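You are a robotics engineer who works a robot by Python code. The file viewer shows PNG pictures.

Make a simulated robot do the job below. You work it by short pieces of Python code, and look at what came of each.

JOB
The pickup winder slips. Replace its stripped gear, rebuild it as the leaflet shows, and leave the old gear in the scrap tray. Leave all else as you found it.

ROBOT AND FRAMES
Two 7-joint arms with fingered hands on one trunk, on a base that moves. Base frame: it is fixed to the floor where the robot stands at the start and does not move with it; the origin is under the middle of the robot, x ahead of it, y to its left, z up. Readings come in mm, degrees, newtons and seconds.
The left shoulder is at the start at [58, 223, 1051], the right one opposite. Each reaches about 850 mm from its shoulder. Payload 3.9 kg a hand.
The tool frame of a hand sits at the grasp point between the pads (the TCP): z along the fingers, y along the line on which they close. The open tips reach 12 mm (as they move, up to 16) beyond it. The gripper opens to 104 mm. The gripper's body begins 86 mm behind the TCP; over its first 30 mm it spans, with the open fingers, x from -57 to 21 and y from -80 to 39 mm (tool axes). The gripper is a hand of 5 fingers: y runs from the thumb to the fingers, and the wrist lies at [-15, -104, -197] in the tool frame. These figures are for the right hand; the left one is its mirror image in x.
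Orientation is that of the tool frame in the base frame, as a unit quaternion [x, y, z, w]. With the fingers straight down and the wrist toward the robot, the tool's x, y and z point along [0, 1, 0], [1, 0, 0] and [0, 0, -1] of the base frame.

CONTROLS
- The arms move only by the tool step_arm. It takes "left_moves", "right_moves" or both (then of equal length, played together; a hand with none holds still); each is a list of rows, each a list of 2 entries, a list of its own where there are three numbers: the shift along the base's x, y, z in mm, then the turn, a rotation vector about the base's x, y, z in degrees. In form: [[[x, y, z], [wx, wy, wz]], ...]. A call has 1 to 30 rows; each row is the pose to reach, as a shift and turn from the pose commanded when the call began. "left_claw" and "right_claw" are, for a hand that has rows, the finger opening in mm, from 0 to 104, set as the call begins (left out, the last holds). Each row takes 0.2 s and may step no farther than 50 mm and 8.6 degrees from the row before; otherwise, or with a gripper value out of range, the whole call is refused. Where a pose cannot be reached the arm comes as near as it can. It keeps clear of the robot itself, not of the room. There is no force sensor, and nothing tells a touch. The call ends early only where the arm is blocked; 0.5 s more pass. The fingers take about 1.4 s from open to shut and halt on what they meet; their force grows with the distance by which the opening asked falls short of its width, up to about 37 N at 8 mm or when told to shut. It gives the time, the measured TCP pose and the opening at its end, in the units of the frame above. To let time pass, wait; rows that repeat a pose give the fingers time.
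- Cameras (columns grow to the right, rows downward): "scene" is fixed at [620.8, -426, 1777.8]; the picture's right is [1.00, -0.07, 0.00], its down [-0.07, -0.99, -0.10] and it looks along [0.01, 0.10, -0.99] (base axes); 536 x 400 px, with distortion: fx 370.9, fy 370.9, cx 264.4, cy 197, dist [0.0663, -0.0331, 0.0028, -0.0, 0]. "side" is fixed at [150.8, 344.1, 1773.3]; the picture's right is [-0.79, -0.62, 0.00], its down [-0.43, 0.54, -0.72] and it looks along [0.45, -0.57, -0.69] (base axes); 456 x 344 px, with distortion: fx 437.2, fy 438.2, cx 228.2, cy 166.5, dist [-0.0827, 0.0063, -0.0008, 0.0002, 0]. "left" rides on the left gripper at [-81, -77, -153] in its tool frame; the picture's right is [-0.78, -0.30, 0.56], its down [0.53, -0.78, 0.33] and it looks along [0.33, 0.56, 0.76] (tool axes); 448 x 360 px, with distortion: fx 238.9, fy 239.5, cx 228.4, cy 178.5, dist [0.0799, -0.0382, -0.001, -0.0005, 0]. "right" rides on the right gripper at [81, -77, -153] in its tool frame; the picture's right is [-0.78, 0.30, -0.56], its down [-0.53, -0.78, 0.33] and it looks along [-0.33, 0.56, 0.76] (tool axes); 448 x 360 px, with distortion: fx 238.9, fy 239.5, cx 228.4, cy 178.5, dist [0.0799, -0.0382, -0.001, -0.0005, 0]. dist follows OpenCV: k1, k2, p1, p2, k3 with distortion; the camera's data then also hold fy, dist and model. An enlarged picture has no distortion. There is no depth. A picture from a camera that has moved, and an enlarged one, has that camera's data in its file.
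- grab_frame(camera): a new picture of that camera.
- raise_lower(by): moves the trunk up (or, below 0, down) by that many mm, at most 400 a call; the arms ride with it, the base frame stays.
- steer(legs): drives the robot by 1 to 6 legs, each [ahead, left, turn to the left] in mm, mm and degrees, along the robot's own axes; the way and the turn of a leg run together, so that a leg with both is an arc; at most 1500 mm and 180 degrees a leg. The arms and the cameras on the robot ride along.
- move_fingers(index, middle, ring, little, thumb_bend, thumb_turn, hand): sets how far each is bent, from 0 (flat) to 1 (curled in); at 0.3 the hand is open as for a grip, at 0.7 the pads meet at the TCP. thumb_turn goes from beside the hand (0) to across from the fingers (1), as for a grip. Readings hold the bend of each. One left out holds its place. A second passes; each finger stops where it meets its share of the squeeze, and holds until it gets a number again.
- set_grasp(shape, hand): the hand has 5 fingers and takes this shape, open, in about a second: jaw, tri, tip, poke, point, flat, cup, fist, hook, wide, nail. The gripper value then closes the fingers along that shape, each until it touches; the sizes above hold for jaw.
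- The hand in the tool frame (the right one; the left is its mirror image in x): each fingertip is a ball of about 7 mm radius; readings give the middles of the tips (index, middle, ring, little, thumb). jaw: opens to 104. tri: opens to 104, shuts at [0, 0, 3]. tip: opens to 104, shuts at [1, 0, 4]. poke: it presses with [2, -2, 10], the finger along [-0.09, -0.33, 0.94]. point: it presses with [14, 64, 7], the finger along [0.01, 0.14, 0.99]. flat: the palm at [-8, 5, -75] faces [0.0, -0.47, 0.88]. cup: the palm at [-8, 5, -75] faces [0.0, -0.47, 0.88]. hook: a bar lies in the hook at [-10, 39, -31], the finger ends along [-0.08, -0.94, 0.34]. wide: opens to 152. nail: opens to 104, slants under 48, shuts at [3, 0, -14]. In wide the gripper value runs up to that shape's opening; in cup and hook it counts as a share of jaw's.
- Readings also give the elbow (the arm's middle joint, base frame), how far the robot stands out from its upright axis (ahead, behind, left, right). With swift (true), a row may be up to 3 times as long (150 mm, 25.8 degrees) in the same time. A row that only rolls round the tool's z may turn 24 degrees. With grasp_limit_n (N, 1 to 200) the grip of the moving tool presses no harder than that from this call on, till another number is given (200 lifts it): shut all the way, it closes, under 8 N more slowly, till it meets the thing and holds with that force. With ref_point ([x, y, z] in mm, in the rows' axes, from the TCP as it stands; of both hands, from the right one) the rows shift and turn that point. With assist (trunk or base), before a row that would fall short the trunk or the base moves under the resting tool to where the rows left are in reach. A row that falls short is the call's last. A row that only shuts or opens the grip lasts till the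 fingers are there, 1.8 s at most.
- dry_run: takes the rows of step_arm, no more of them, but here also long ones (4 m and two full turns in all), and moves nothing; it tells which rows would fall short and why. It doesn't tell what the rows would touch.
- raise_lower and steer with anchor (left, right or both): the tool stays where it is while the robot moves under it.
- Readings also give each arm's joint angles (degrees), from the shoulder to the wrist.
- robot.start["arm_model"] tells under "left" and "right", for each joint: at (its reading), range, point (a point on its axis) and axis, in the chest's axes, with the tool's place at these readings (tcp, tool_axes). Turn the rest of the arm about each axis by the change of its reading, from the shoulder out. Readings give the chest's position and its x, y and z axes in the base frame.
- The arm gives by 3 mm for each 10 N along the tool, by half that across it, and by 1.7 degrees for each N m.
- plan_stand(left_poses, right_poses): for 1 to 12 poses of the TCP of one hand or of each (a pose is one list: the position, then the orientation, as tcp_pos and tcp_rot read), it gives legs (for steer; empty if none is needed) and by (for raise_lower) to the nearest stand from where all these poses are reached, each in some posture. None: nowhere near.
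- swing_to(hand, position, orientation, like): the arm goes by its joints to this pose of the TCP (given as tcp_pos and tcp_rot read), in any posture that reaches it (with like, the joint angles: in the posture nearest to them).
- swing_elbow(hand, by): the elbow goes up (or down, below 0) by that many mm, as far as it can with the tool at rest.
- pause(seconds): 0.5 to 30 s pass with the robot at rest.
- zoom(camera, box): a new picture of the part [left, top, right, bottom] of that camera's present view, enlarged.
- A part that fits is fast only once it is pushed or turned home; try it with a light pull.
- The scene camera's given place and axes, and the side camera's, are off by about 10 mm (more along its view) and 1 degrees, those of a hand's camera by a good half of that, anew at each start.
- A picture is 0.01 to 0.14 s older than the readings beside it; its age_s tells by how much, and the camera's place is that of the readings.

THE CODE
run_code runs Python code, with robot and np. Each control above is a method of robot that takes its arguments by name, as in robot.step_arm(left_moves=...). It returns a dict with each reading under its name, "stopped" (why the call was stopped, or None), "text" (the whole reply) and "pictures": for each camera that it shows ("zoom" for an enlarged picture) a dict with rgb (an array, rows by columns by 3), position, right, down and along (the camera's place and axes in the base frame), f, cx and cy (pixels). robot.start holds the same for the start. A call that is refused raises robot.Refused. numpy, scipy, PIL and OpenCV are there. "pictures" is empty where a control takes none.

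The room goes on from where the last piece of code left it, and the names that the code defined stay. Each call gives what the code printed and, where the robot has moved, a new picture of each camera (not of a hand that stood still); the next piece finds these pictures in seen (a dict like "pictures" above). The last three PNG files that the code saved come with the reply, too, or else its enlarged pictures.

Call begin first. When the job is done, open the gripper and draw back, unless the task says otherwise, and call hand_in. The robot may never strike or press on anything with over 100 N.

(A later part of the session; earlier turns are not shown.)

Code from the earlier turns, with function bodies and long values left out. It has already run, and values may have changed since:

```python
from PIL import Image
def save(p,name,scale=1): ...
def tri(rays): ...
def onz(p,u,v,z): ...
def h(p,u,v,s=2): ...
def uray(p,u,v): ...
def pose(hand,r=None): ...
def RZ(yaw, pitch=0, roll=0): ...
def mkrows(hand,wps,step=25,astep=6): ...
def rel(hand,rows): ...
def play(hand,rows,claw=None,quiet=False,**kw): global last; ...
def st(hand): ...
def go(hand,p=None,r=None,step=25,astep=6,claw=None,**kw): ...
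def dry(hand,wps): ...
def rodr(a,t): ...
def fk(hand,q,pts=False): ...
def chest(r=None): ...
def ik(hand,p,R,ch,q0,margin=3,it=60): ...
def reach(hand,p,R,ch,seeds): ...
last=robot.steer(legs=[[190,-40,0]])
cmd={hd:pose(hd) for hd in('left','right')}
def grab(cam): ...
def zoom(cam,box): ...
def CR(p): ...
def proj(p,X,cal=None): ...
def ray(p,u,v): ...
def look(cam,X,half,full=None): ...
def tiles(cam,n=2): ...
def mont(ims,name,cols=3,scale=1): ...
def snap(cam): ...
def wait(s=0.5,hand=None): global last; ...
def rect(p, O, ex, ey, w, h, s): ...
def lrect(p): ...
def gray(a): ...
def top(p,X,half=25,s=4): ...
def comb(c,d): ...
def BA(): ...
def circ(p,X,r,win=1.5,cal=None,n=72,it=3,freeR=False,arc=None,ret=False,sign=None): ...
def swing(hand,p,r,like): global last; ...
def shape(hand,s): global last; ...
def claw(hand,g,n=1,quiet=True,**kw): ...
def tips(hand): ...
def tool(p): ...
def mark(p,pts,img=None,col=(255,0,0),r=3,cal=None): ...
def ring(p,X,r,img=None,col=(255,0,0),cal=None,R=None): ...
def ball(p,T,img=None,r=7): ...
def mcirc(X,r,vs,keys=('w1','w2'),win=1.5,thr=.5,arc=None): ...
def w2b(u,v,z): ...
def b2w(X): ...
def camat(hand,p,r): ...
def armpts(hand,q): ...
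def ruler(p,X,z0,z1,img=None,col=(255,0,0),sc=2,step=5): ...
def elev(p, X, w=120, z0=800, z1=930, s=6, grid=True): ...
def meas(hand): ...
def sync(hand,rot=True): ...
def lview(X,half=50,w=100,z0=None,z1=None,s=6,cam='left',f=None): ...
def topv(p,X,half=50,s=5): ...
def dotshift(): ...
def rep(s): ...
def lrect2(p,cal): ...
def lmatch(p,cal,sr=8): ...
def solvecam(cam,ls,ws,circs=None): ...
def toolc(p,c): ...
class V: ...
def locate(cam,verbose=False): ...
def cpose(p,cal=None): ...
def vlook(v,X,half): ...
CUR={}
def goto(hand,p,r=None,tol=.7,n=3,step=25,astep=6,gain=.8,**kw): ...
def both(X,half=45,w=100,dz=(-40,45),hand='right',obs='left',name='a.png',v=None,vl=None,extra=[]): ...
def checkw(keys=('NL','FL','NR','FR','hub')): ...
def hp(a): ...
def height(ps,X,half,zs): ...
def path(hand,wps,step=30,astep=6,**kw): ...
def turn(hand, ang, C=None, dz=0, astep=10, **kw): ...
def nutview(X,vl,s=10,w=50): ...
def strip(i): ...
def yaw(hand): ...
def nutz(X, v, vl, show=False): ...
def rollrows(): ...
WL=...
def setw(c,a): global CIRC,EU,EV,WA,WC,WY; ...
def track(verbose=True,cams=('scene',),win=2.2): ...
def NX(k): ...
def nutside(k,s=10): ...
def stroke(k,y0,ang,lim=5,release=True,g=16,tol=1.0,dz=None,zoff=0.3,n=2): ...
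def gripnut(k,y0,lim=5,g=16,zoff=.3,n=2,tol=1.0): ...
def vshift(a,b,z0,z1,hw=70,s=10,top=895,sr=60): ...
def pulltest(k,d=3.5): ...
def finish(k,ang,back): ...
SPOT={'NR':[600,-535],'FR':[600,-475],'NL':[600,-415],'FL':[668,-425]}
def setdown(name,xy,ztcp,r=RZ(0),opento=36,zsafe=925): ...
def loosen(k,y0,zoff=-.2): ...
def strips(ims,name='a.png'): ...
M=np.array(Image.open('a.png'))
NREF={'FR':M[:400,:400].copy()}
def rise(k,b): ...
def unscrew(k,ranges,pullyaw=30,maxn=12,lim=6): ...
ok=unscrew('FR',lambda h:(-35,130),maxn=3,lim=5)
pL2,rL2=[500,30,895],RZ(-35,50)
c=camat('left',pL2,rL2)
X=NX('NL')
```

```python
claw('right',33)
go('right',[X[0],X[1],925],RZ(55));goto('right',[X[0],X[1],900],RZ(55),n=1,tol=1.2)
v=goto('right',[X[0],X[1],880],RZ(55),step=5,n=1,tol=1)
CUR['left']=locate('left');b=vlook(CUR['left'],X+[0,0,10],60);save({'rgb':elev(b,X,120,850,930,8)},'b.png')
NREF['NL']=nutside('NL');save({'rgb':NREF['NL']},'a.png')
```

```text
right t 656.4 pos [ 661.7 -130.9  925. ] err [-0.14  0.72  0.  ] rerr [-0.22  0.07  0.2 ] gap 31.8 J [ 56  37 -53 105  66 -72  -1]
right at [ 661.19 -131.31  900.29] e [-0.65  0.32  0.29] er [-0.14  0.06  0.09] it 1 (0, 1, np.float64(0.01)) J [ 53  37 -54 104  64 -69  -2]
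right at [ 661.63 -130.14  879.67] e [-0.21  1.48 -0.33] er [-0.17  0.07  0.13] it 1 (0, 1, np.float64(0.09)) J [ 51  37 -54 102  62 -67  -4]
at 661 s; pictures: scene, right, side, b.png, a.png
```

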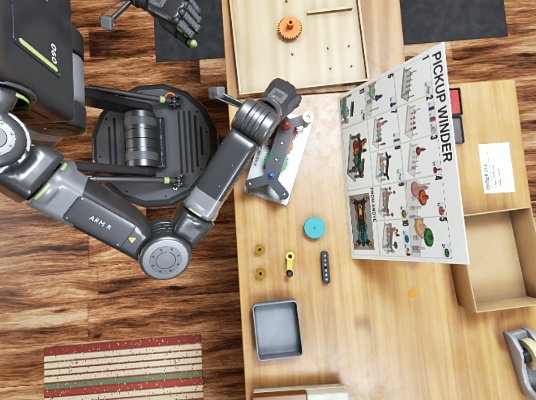

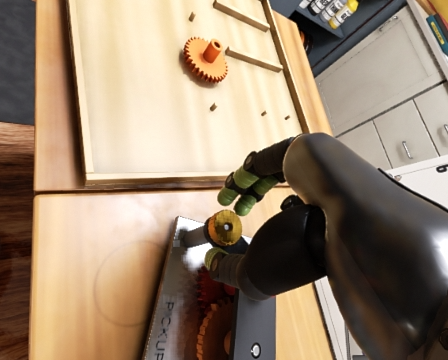

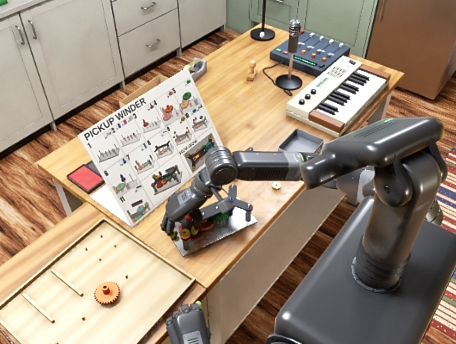

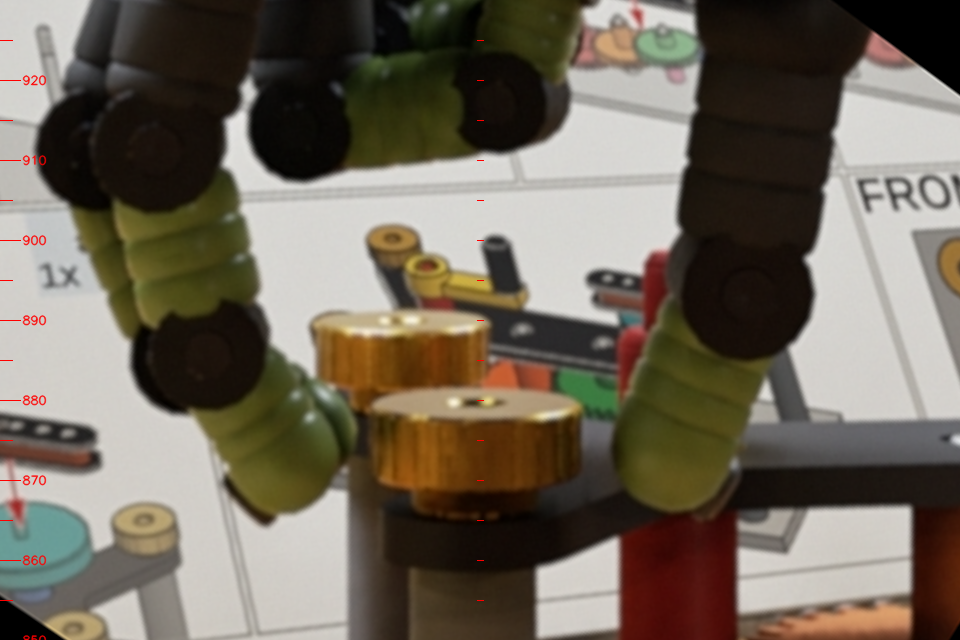

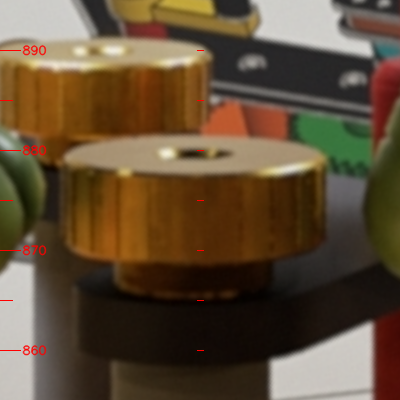

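```python
def loosen(k,y0,a1=22,a2=45):
    d=y0-yaw('right')
    if abs(d)>1:go('right',cmd['right'][0]+[0,0,3],quiet=True);turn('right',d,astep=14,quiet=True)
    gripnut(k,y0,zoff=-.2,tol=.8);ims=[nutside(k)]
    claw('right',12,4,grasp_limit_n=17);print(tips('right')[[0,1,4]].tolist())
    for a in(7.5,a1-7.5):
        turn('right',a,astep=4,quiet=True);ims.append(nutside(k));print(tips('right')[[0,1,4]].tolist(),pose('right')[0]-cmd['right'][0])
    claw('right',26,2,grasp_limit_n=5);claw('right',16,3);claw('right',12,3,grasp_limit_n=13)
    for a in(7.5,a2-7.5):
        turn('right',a,astep=4,quiet=True);ims.append(nutside(k));print(tips('right')[[0,1,4]].tolist(),pose('right')[0]-cmd['right'][0])
    claw('right',33,3,grasp_limit_n=5);WL[k][2]+=(a1+a2)/360;strips(ims);track()
loosen('NL',0,22,30)
```

```text
right at [ 662.06 -131.55  880.11] e [0.22 0.08 0.61] er [-0.05 -0.08  0.04] it 1 (76, 0, np.float64(0.07)) J [ 45  27 -54 112  21 -93  57]
[[9.4, 13.8, 2.7], [-9.1, 13.7, 1.5], [1.0, -11.5, 1.6]]
[[9.0, 11.6, 3.5], [-10.5, 13.4, 2.5], [1.5, -10.7, 1.5]] [-1.94  2.72 -1.4 ]
[[9.0, 13.8, 2.5], [-10.5, 13.7, 4.0], [2.1, -12.5, 2.6]] [-2.14 -0.08 -1.5 ]
[[8.7, 13.2, 4.4], [-10.1, 13.6, 4.0], [1.4, -12.5, 2.9]] [-0.94  2.62 -1.3 ]
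[[8.7, 13.2, 4.4], [-9.3, 13.3, 4.4], [-0.2, -13.8, 3.3]] [-0.64  2.22 -1.2 ]
winder [-0.52  0.05] -0.93 ['FL', 'pO', 'pG', 'sNR', 'sFR'] res 0.24
at 679 s; pictures: scene, right, side, a.png
```

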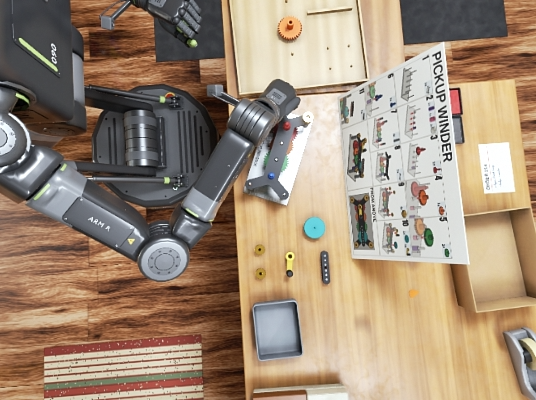

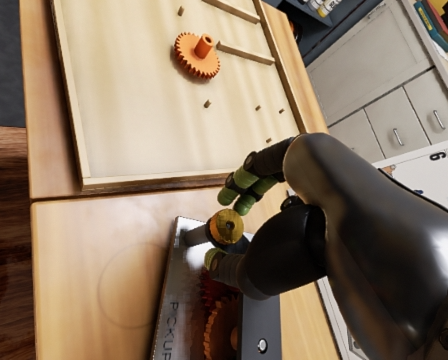

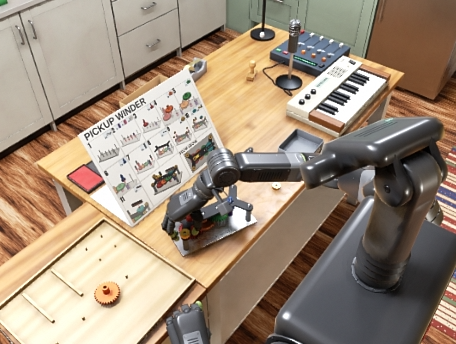

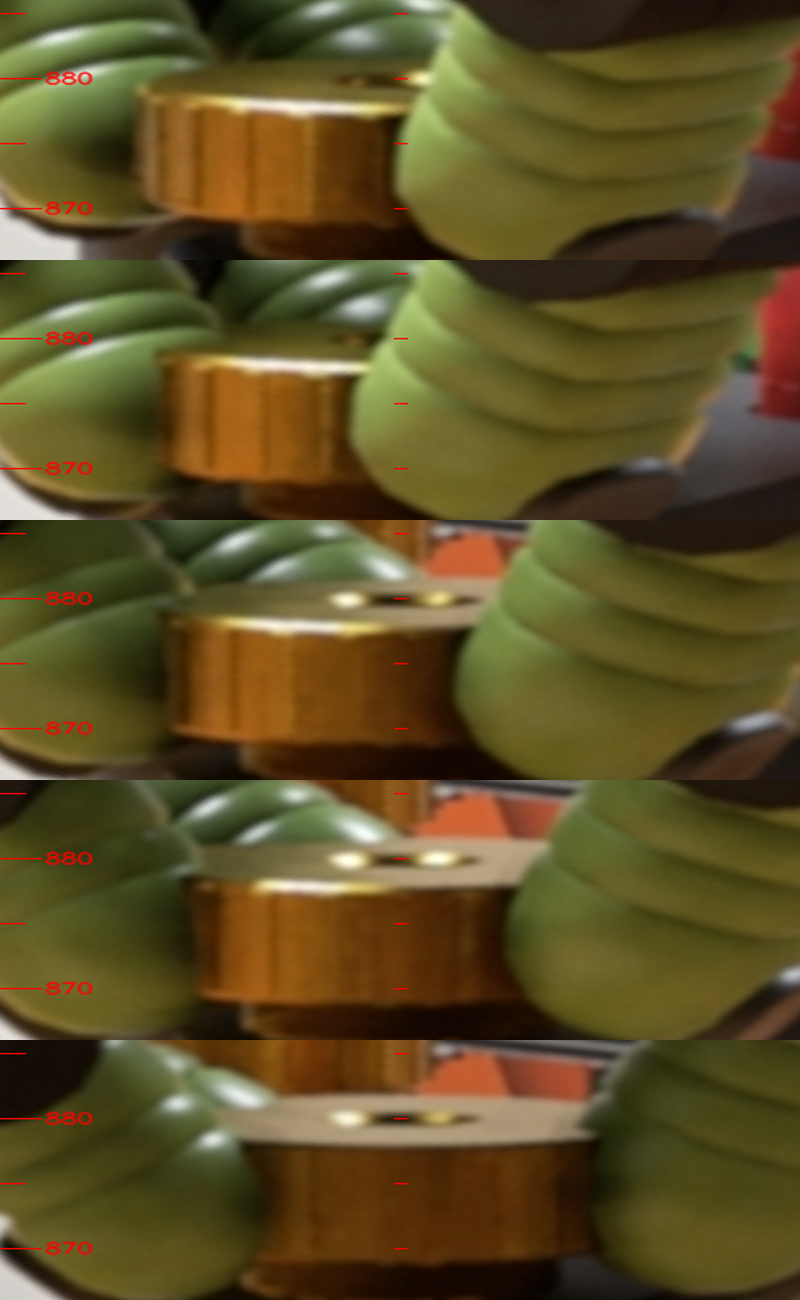

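```python
go('right',cmd['right'][0]+[0,0,3],quiet=True)
src_open=33
ok=unscrew('NL',lambda h:(-25,75) if h<.5 else (-25,110),pullyaw=55,maxn=7,lim=6);print(ok,WL['NL'][2]-879.7)
```

```text
right at [ 662.26 -131.15  879.88] e [0.42 0.49 0.04] er [ 0.02 -0.22  0.22] it 0 (129, 0, np.float64(0.05)) J [  46   19  -55  108   10 -109   76]
  rise (np.float64(0.2), 0.98, 0.99) expected 0.37
right at [ 662.19 -130.87  880.4 ] e [0.35 0.77 0.45] er [-0.13 -0.18  0.09] it 0 (129, 0, np.float64(0.05)) J [  47   19  -57  108   12 -109   78]
  rise (np.float64(0.4), 0.99, 0.99) expected 0.48
winder [-0.52  0.06] -0.93 ['FL', 'pO', 'pG', 'sNR', 'sFR'] res 0.23
right at [ 661.59 -131.19  880.22] e [-0.26  0.44  0.07] er [0.02 0.05 0.04] it 1 (127, 0, np.float64(0.05)) J [  49   21  -59  108   14 -109   80]
  rise (np.float64(0.6), 0.98, 0.99) expected 0.68
right at [ 661.28 -132.24  880.14] e [-0.57 -0.61 -0.22] er [0.17 0.05 0.16] it 1 (126, 0, np.float64(0.04)) J [  50   22  -60  108   16 -108   81]
  rise (np.float64(0.9), 0.99, 1.0) expected 0.88
winder [-0.49 -0.14] -0.52 ['FL', 'pO', 'pG', 'sNR', 'sFR'] res 0.22
right at [ 661.39 -131.25  880.11] e [ 0.27  0.6  -0.64] er [ 0.03 -0.15  0.11] it 1 (130, 0, np.float64(0.06)) J [  52   22  -63  108   17 -108   83]
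  rise (np.float64(1.4), 0.97, 1.0) expected 1.27
right at [ 661.81 -131.77  881.12] e [ 0.68  0.08 -0.13] er [ 0.21 -0.04  0.22] it 0 (128, 0, np.float64(0.05)) J [  54   23  -65  108   20 -107   86]
  rise (np.float64(1.7), 0.98, 1.0) expected 1.77
winder [-0.48 -0.16] -0.51 ['FL', 'pO', 'pG', 'sNR', 'sFR'] res 0.22
right at [ 660.74 -131.35  881.16] e [-0.37  0.53 -0.4 ] er [-0.01  0.25 -0.01] it 1 (124, 0, np.float64(0.04)) J [  56   24  -68  108   22 -107   88]
  rise (np.float64(1.9), 0.96, 0.99) expected 2.08
False 2.0527777777778056
at 778 s; pictures: scene, right, side, a.png
```

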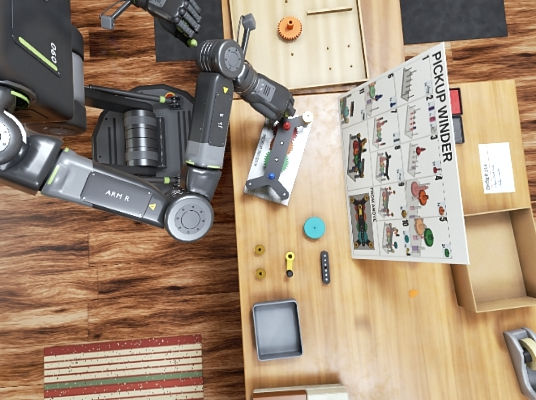

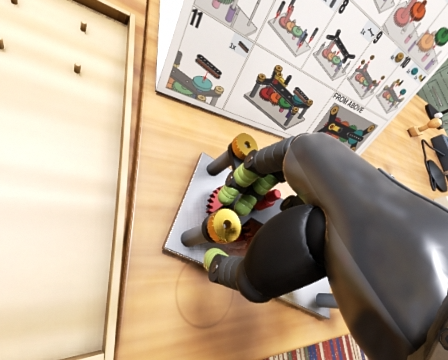

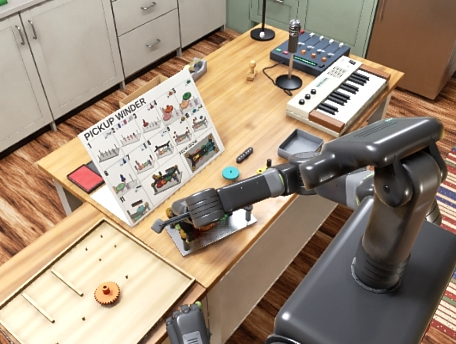

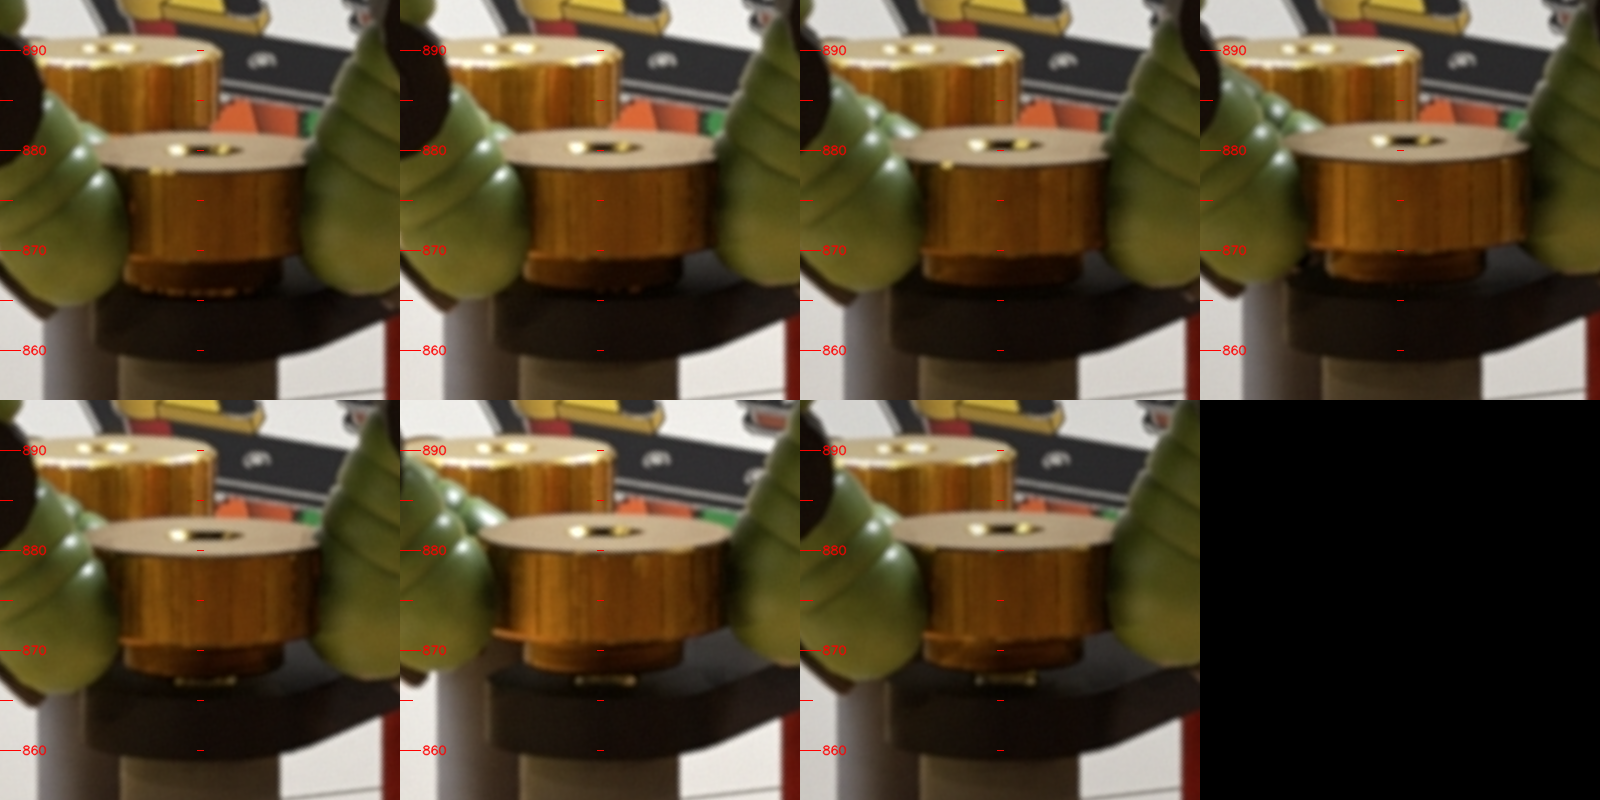

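```python
ok=unscrew('NL',lambda h:(-25,125),pullyaw=55,maxn=7,lim=5);print(ok,WL['NL'][2]-879.7)
if ok:
    go('right',cmd['right'][0]+[0,0,12],step=2);e1=nutside('NL')
    ims=setdown('NL',SPOT['NL'],818.3);mont([e1]+ims,'b.png',3)
```

```text
right at [ 660.75 -131.92  881.58] e [-0.36 -0.04 -0.18] er [-0.06  0.02  0.11] it 1 (127, 0, np.float64(0.04)) J [  58   25  -70  108   24 -106   90]
  rise (np.float64(2.4), 0.96, 0.99) expected 2.27
right at [ 661.42 -131.82  882.22] e [ 0.32  0.06 -0.08] er [-0.    0.1  -0.02] it 1 (131, 0, np.float64(0.05)) J [  61   26  -74  108   27 -104   93]
  rise (np.float64(2.8), 0.94, 0.99) expected 2.82
winder [-0.49 -0.16] -0.5 ['FL', 'pO', 'pG', 'sNR', 'sFR'] res 0.22
right at [ 661.39 -131.94  882.33] e [ 0.3  -0.06 -0.36] er [-0.15 -0.07  0.16] it 1 (127, 0, np.float64(0.05)) J [  63   26  -76  108   28 -103   94]
  rise (np.float64(3.2), 0.95, 0.99) expected 3.22
right at [ 660.93 -131.8   883.14] e [-0.15  0.07  0.04] er [ 0.05  0.16 -0.06] it 1 (127, 0, np.float64(0.05)) J [  66   27  -79  108   31 -102   97]
  rise (np.float64(3.6), 0.95, 0.99) expected 3.62
  pull (np.float64(0.5), 0.99) (np.float64(0.6), 1.0)
winder [-0.5  -0.15] -0.5 ['FL', 'pO', 'pG', 'sNR', 'sFR'] res 0.21
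right at [ 661.59 -132.11  883.84] e [ 0.52 -0.23  0.35] er [-0.08 -0.09  0.09] it 1 (128, 0, np.float64(0.05)) J [  69   27  -83  108   33 -101   99]
  rise (np.float64(3.7), 0.95, 0.99) expected 4.02
  pull (np.float64(2.9), 0.94) (np.float64(0.0), 1.0)
free at 3.7000000000000455
True 3.7000000000000455
right t 844.4 pos [ 661.  -131.4  897.3] err [-0.06  0.47 -1.92] rerr [-0.14 -0.07  0.09] gap 18.5 J [ 78  44 -88 104  74 -48   7]
right at [ 599.82 -415.18  826.28] e [-0.18 -0.18 -0.02] er [ 0.11 -0.15  0.05] it 0 (17, 1, np.float64(0.08)) J [ 63  81 -90 115  38 -41  60]
right located [ 600.18 -414.74  818.32] vs pic [0.7  0.07 1.06] (17, 1, np.float64(0.09))
at 856 s; pictures: scene, right, side, a.png, b.png
```

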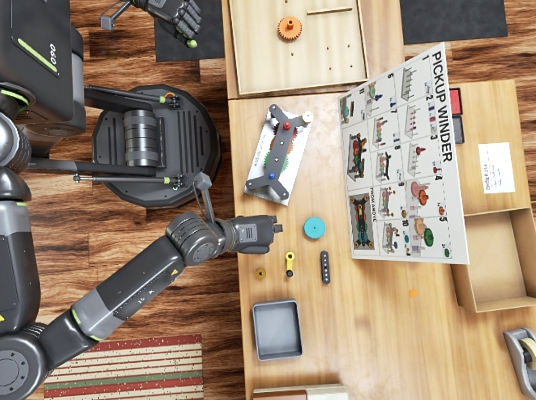

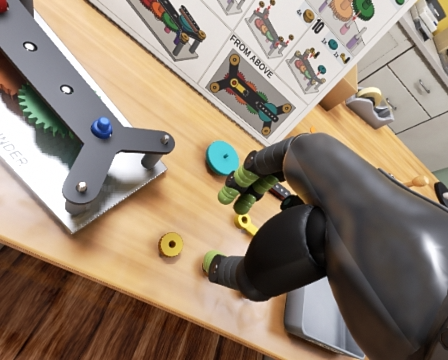

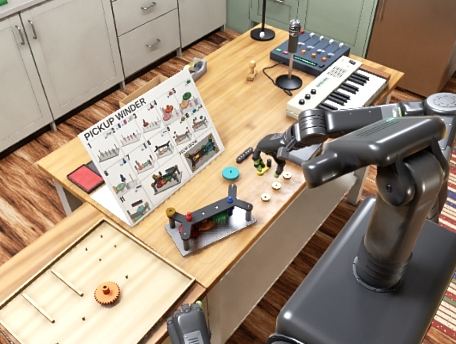

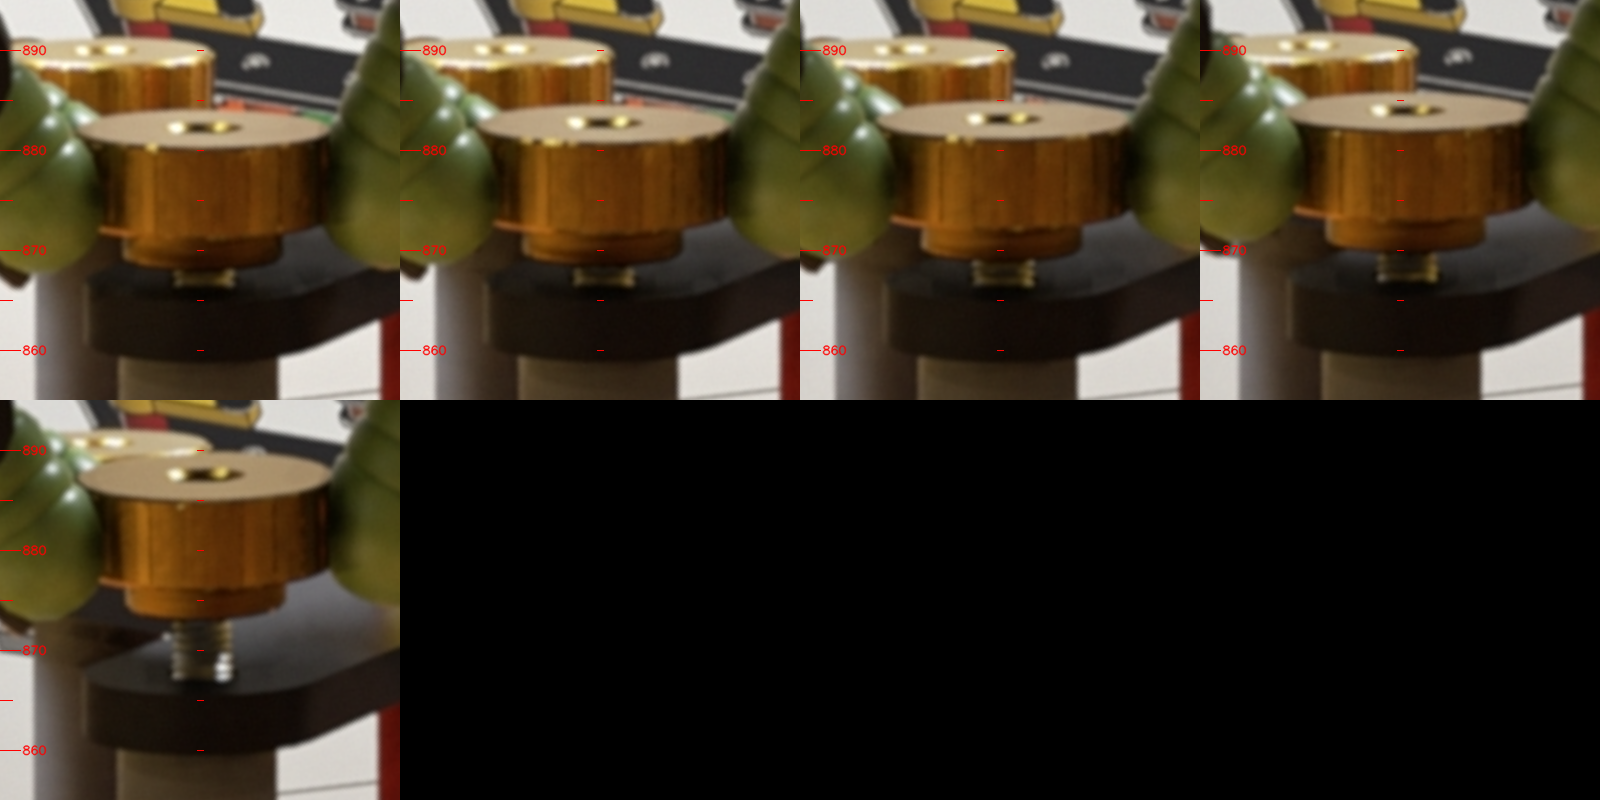

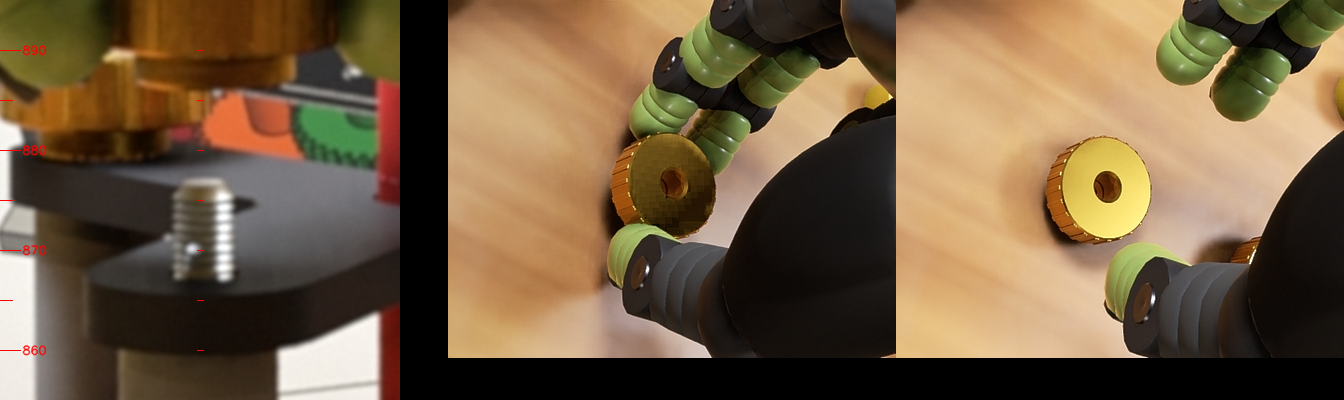

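```python
WL.pop('NL');WL['sNL']=[97.76,-42.85,876.1,2.05];BUSY={'FL'};track()
X=NX('FL');go('right',[620,-380,975]);swing('right',[X[0]-40,X[1]-70,975],RZ(0),[50,30,-45,105,35,-95,55])
claw('right',33);go('right',[X[0],X[1],930],RZ(55));CUR['left']=locate('left');NREF['FL']=nutside('FL')
goto('right',[X[0],X[1],905],RZ(0),n=1,tol=1.2)
def loosen(k,y0,a1=22,a2=45,zoff=-.2):
    d=y0-yaw('right')
    if abs(d)>1:go('right',cmd['right'][0]+[0,0,3],quiet=True);turn('right',d,astep=14,quiet=True)
    gripnut(k,y0,zoff=zoff,tol=.8);ims=[nutside(k)]
    claw('right',12,4,grasp_limit_n=16);print(tips('right')[[0,1,4]].tolist())
    for a in(7.5,a1-7.5):
        turn('right',a,astep=4,quiet=True);ims.append(nutside(k));print(tips('right')[[0,1,4]].tolist(),pose('right')[0]-cmd['right'][0])
    claw('right',26,2,grasp_limit_n=5);claw('right',16,3);claw('right',12,3,grasp_limit_n=13)
    for a in(7.5,a2-7.5):
        turn('right',a,astep=4,quiet=True);ims.append(nutside(k));print(tips('right')[[0,1,4]].tolist(),pose('right')[0]-cmd['right'][0])
    claw('right',33,3,grasp_limit_n=5);WL[k][2]+=(a1+a2)/360;strips(ims);track()
loosen('FL',0,22,30,zoff=.3);save({'rgb':NREF['FL']},'b.png')
```

```text
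winder [-0.52 -0.12] -0.48 ['pO', 'pG', 'sNR', 'sFR', 'sNL'] res 0.25
right t 857.3 pos [ 618.8 -380.6  973.3] err [-1.2 -0.6 -1.7] rerr [0. 0. 0.] gap 34.0 J [ 79  80 -79 123  60 -63  49]
None
right t 860.0 pos [ 700.5 -232.5  974.4] err [-0.46  0.22 -0.6 ] rerr [ 0.08 -0.24  0.16] gap 34.0 J [ 53  38 -41 111  38 -95  45]
right t 862.9 pos [ 741.4 -161.9  929.4] err [ 0.44  0.82 -0.6 ] rerr [-0.18 -0.18  0.2 ] gap 32.0 J [ 58  30 -44  86  68 -75 -18]
right at [ 741.57 -161.92  905.1 ] e [0.61 0.81 0.1 ] er [0.08 0.02 0.08] it 1 (70, 2, np.float64(0.07)) J [ 51  25 -48  97  26 -87  46]
right at [ 740.17 -162.37  880.42] e [-0.8   0.35  0.42] er [0.11 0.14 0.06] it 2 (63, 2, np.float64(0.09)) J [ 49  25 -48  96  24 -84  46]
[[9.6, 14.5, 4.0], [-8.5, 13.2, 2.8], [-0.8, -13.2, 3.3]]
[[9.6, 14.5, 4.0], [-9.6, 12.8, 4.3], [-0.8, -13.2, 3.3]] [-1.06 -0.88 -1.7 ]
[[9.0, 14.9, 3.7], [-8.9, 13.2, 3.0], [-0.9, -13.6, 2.6]] [ 0.94 -0.48  0.1 ]
[[8.6, 14.1, 3.9], [-9.8, 13.2, 3.8], [-1.5, -12.9, 2.8]] [ 0.34 -0.18 -1.3 ]
[[9.4, 14.6, 5.4], [-9.8, 13.2, 3.8], [-0.1, -12.4, 2.6]] [ 0.84 -0.68 -1.1 ]
winder [-0.5  -0.04] -0.43 ['sFR', 'sNL'] res 0.12
at 886 s; pictures: scene, right, side, a.png, b.png
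```

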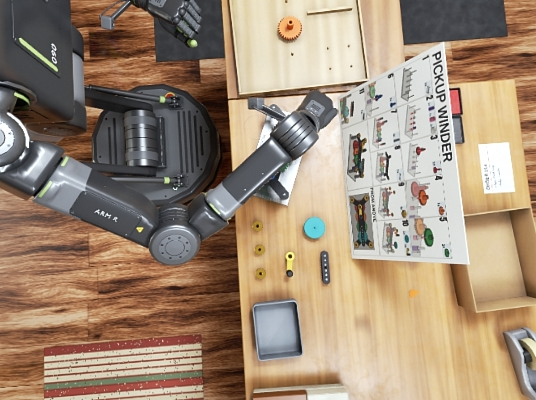

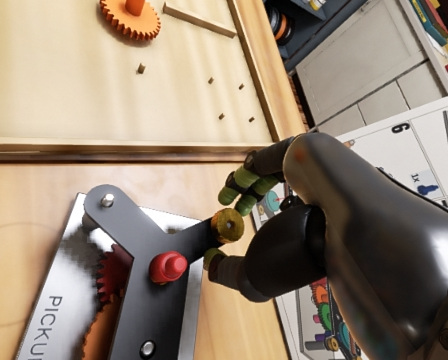

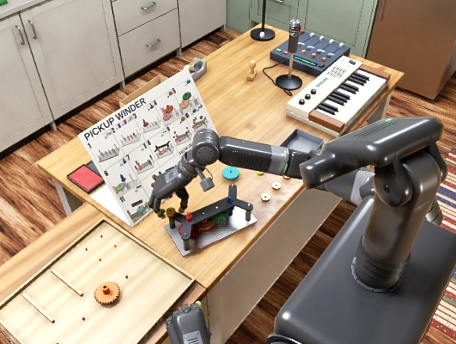

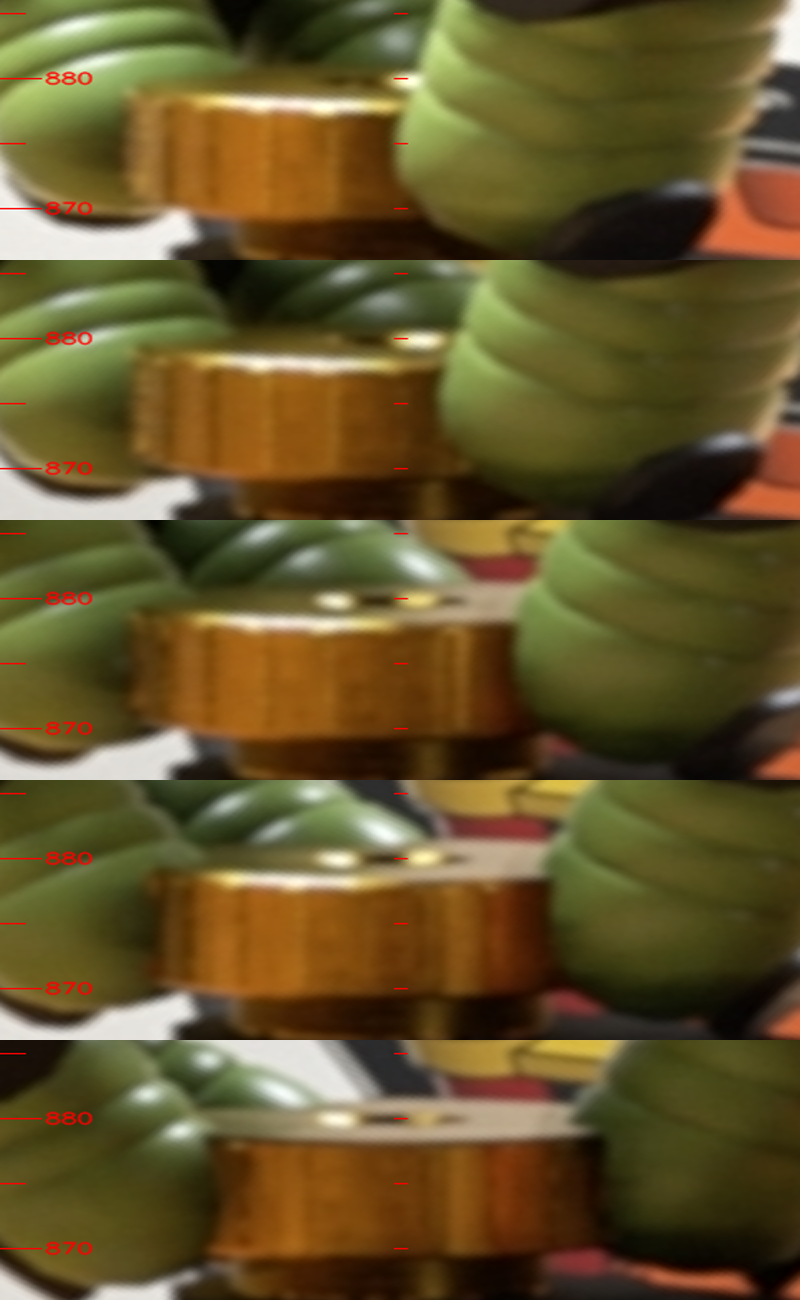

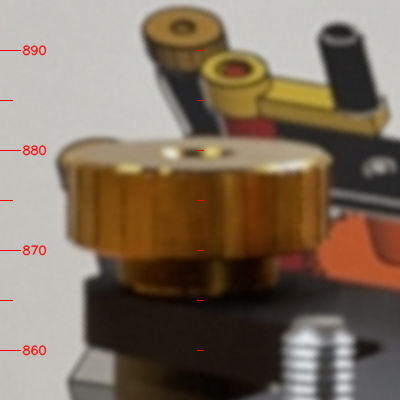

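```python
go('right',cmd['right'][0]+[0,0,3],quiet=True);WL['FL'][2]=880.1
ok=unscrew('FL',lambda h:(-20,120),pullyaw=55,maxn=6,lim=6);print(ok,WL['FL'][2]-879.7)
```

```text
right at [ 741.12 -163.42  880.67] e [ 0.21 -0.85  0.57] er [ 0.02 -0.11 -0.03] it 1 (92, 2, np.float64(0.07)) J [ 50  19 -50  93  14 -96  63]
  rise (np.float64(0.5), 0.97, 0.99) expected 0.61
right at [ 740.94 -163.36  880.27] e [ 0.03 -0.79 -0.11] er [-0.19  0.01 -0.12] it 1 (91, 2, np.float64(0.07)) J [ 52  21 -52  93  16 -95  66]
  rise (np.float64(0.8), 0.97, 0.99) expected 0.89
winder [-0.53 -0.16] -0.45 ['pO', 'pG', 'sNR', 'sFR'] res 0.26
right at [ 741.11 -162.73  880.61] e [ 0.2  -0.01 -0.07] er [ 0.07 -0.16  0.06] it 1 (91, 2, np.float64(0.07)) J [ 53  22 -55  93  18 -94  68]
  rise (np.float64(1.1), 0.94, 0.99) expected 1.19
right at [ 740.77 -162.49  880.43] e [-0.14  0.23 -0.55] er [ 0.01 -0.01 -0.12] it 1 (91, 2, np.float64(0.07)) J [ 55  23 -58  93  20 -94  70]
  rise (np.float64(1.6), 0.92, 0.99) expected 1.49
winder [-0.54 -0.15] -0.45 ['pO', 'pG', 'sNR', 'sFR'] res 0.26
right at [ 740.29 -162.61  880.66] e [-0.6   0.1  -0.82] er [ 0.23 -0.18  0.02] it 1 (91, 2, np.float64(0.08)) J [ 56  24 -60  94  22 -93  71]
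  rise (np.float64(1.9), 0.92, 0.99) expected 1.99
right at [ 741.18 -162.12  882.27] e [0.29 0.59 0.49] er [-0.18 -0.13 -0.08] it 0 (95, 2, np.float64(0.06)) J [ 59  25 -63  93  24 -92  74]
  rise (np.float64(2.3), 0.9, 0.99) expected 2.29
winder [-0.51 -0.16] -0.46 ['pO', 'pG', 'sNR', 'sFR'] res 0.23
False 2.4805555555554974
at 973 s; pictures: scene, right, side, a.png
```

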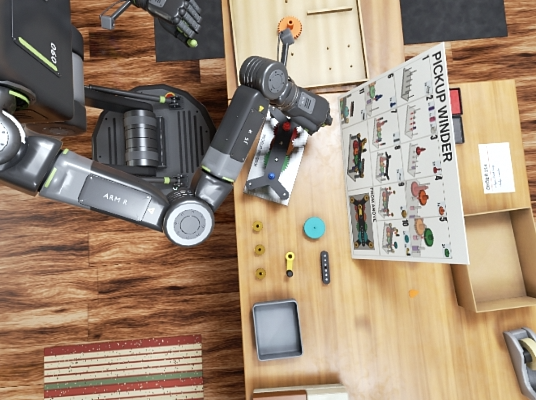

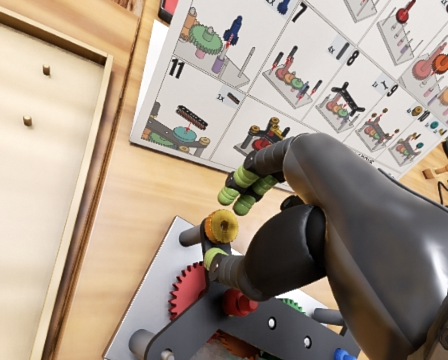

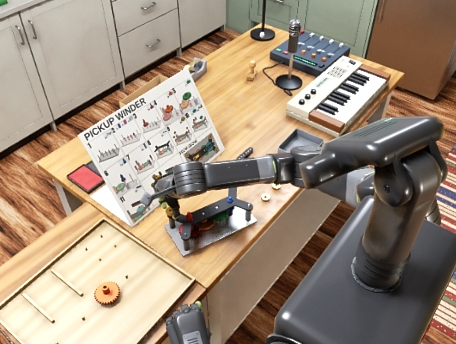

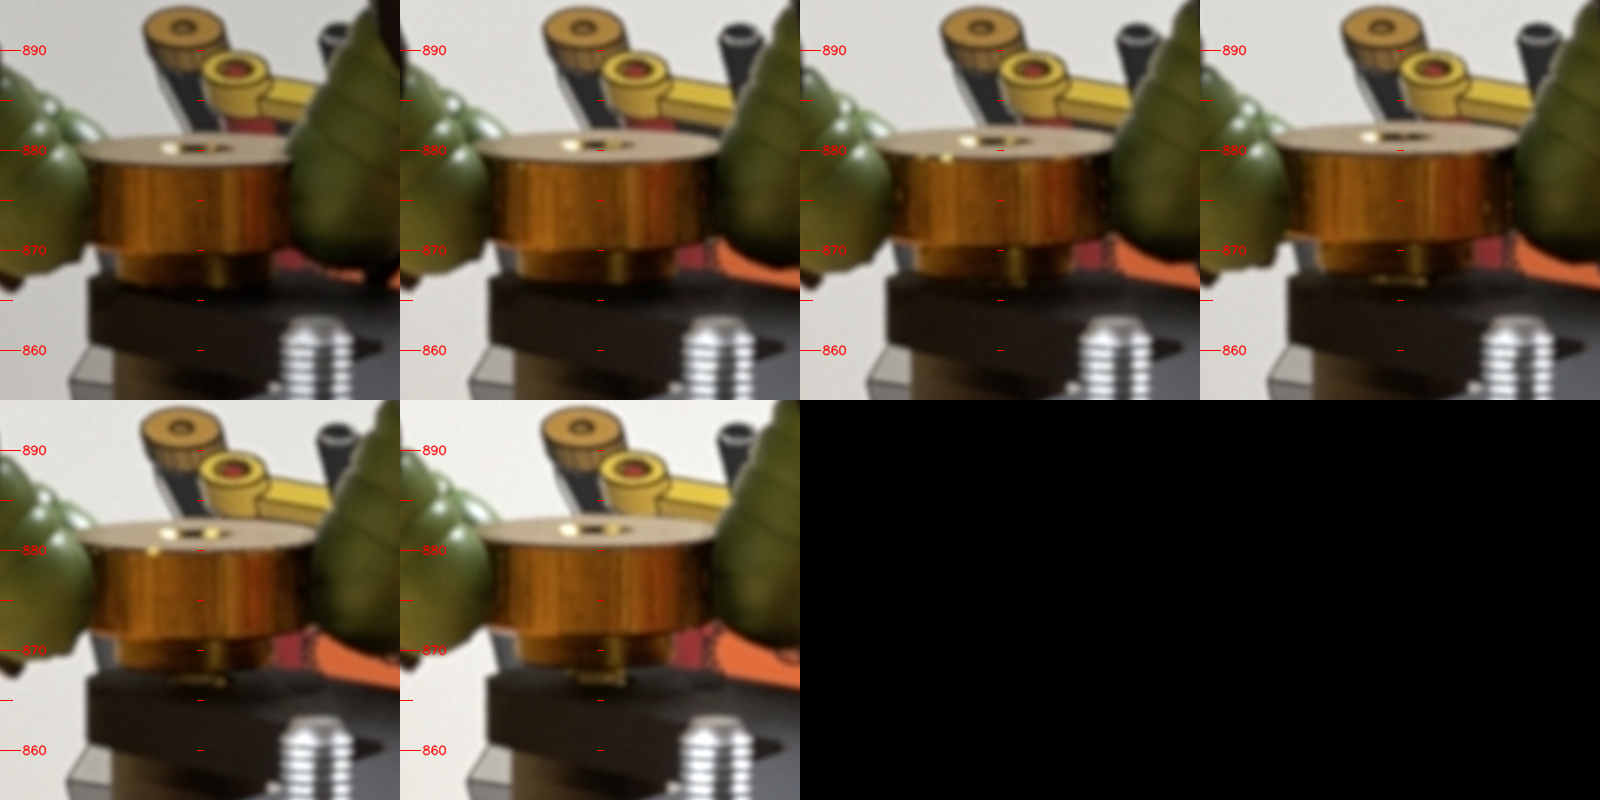

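```python
ok=unscrew('FL',lambda h:(-20,120),pullyaw=55,maxn=7,lim=5);print(ok,WL['FL'][2]-879.7)
if ok:
    go('right',cmd['right'][0]+[0,0,12],step=2);e1=nutside('FL')
    ims=setdown('FL',SPOT['FL'],818.3,opento=33);mont([e1]+ims,'b.png',3)
```

```text
right at [ 740.72 -162.76  882.02] e [-0.22 -0.03 -0.16] er [0.13 0.11 0.05] it 0 (91, 2, np.float64(0.06)) J [ 60  26 -65  93  26 -92  75]
  rise (np.float64(2.6), 0.89, 0.99) expected 2.69
right at [ 740.83 -161.8   882.71] e [-0.1   0.93  0.23] er [-0.01 -0.06 -0.08] it 1 (95, 2, np.float64(0.06)) J [ 62  26 -68  94  28 -91  77]
  rise (np.float64(3.0), 0.88, 0.99) expected 2.99
winder [-0.51 -0.14] -0.46 ['pO', 'pG', 'sNR', 'sFR'] res 0.2
right at [ 741.53 -162.82  882.9 ] e [ 0.6  -0.11  0.02] er [ 0.13  0.19 -0.17] it 1 (95, 1, np.float64(0.06)) J [ 64  27 -71  93  30 -90  79]
  rise (np.float64(3.5), 0.87, 0.99) expected 3.39
right at [ 740.83 -163.12  882.86] e [-0.1  -0.4  -0.52] er [ 0.02 -0.17  0.05] it 0 (95, 2, np.float64(0.07)) J [ 67  28 -75  94  32 -88  81]
  rise (np.float64(3.7), 0.86, 0.99) expected 3.89
  pull (np.float64(0.1), 0.99) (np.float64(0.1), 1.0)
winder [-0.55 -0.1 ] -0.43 ['pO', 'pG', 'sNR', 'sFR', 'sNL'] res 0.31
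right at [ 740.43 -162.59  883.78] e [-0.42  0.04  0.2 ] er [-0.06 -0.02  0.02] it 0 (95, 2, np.float64(0.07)) J [ 69  28 -77  94  33 -88  83]
  rise (np.float64(3.9), 0.87, 0.99) expected 4.09
  pull (np.float64(2.6), 0.95) (np.float64(-0.1), 1.0)
free at 3.8999999999999773
True 3.8999999999999773
right t 1036.7 pos [ 740.3 -162.3  899.2] err [-0.55  0.33 -0.09] rerr [ 0.11 -0.03 -0.02] gap 20.6 J [ 74  39 -78  84  84 -53 -14]
right at [ 667.52 -424.36  827.89] e [-0.48  0.64  1.59] er [-0.01 -0.1   0.08] it 0 (27, 1, np.float64(0.1)) J [ 61  72 -82 101  48 -42  47]
right located [ 667.91 -423.51  817.39] vs pic [-0.39 -1.19  1.17] (19, 1, np.float64(0.11))
at 1048 s; pictures: scene, right, side, a.png, b.png
```

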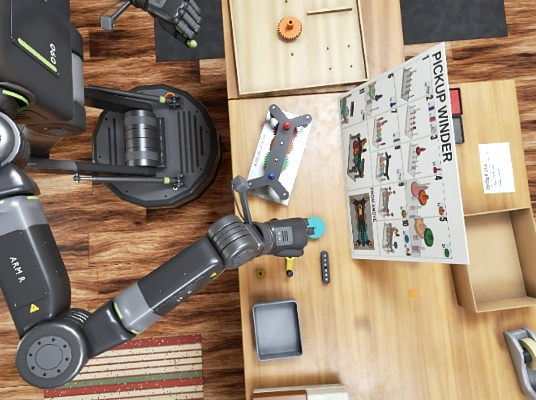

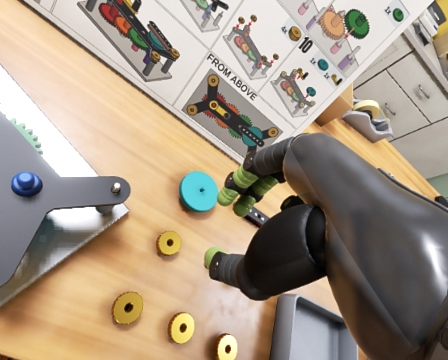

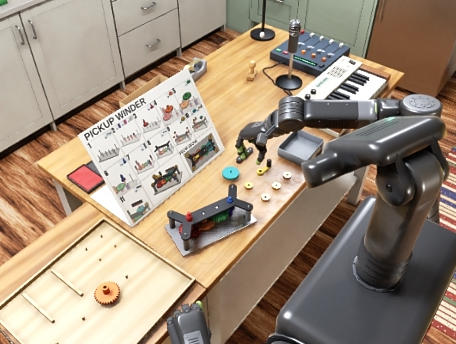

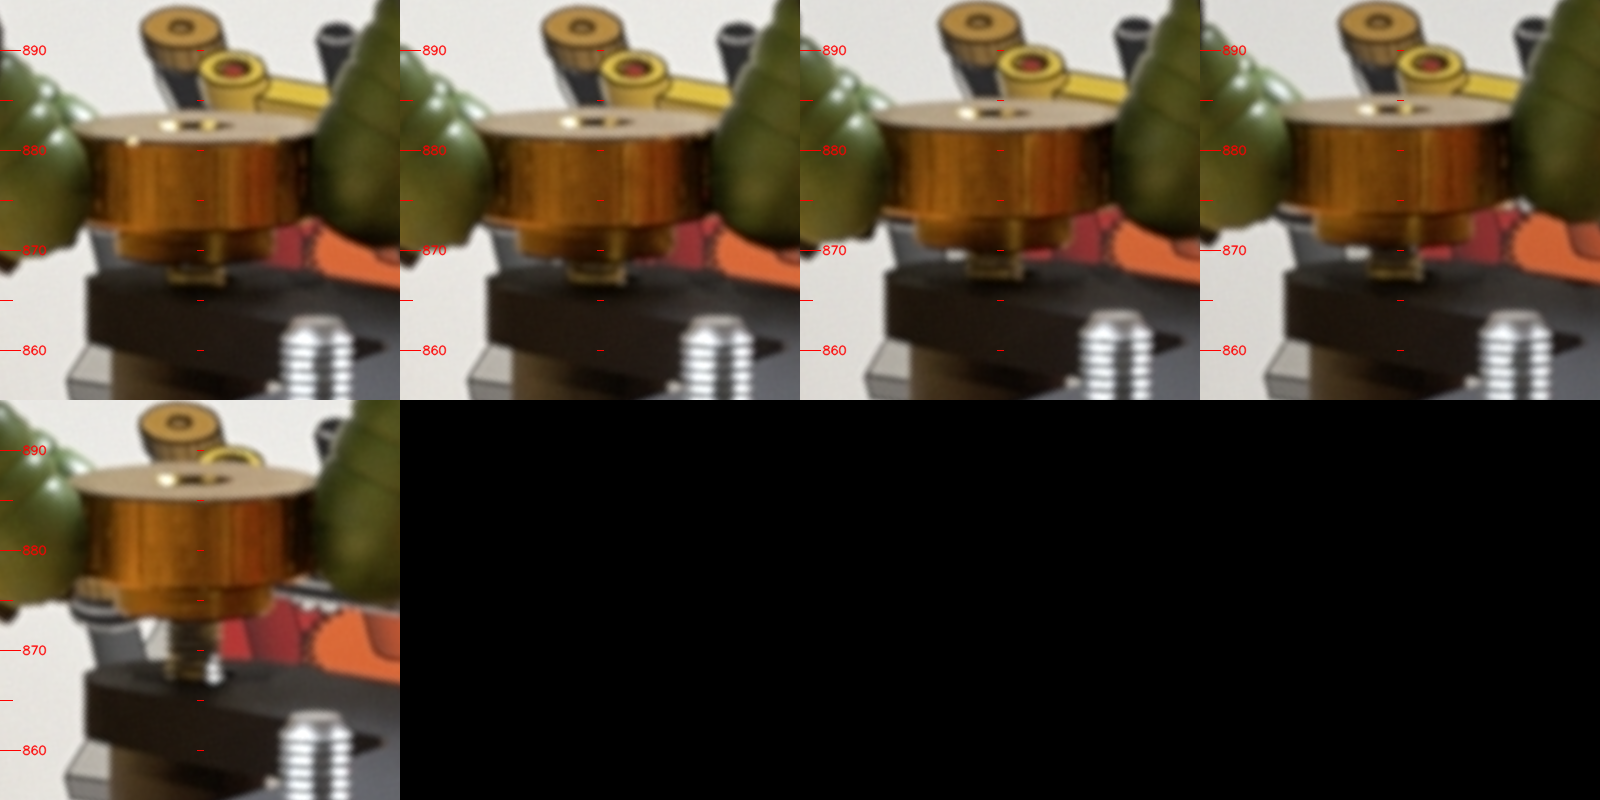

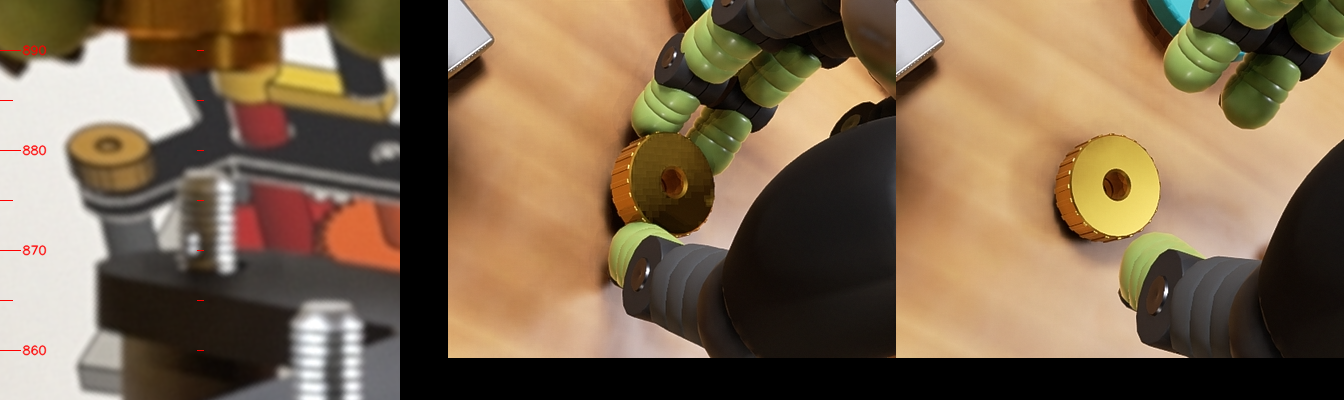

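```python
WL.pop('FL');WL['sFL']=[97.76,42.85,876.1,2.05];BUSY=set()
go('right',[600,-470,990])
pR2,rR2=[530,-520,905],RZ(48,50)
c=camat('right',pR2,rR2);print(c['position'],proj(c,[w2b(98,43,870),w2b(98,-43,870),w2b(-98,-43,870),w2b(-98,43,870),w2b(0,0,860)]))
for q0 in([0,45,-45,125,0,-10,36],[-20,40,-25,130,-20,-10,35]):
    q,e=ik('right',pR2,rR2,chest(),q0);print(q,e,armpts('right',q)[[3,5]])
track()
s1=look('side',[825,185,820],110);s2=look('scene',[825,140,820],70)
mont([s1,s2],'a.png',2,2)
```

```text
right t 1049.7 pos [ 598.6 -469.8  988.2] err [-1.4  0.2 -1.8] rerr [-0.16 -0.32  0.16] gap 32.2 J [ 72  92 -71 117  73 -56  30]
[ 358.21 -589.59  943.94] [[148.76 143.4 ]
 [111.09 121.  ]
 [129.78 154.93]
 [178.29 180.4 ]
 [138.39 152.3 ]]
[-45.09  81.62   8.22  74.41  15.97  72.3   50.06] 0.17192613688941272 [[ 182.25 -586.38 1140.04]
 [ 395.05 -692.19  951.97]]
[-40.97  77.2   10.44  74.39   8.41  71.3   55.03] 0.013450082245870819 [[ 169.12 -582.11 1121.08]
 [ 395.15 -692.16  951.81]]
winder [-0.55 -0.09] -0.43 ['pO', 'pG', 'sNR', 'sFR', 'sNL', 'sFL'] res 0.27
at 1050 s; pictures: scene, right, side
```

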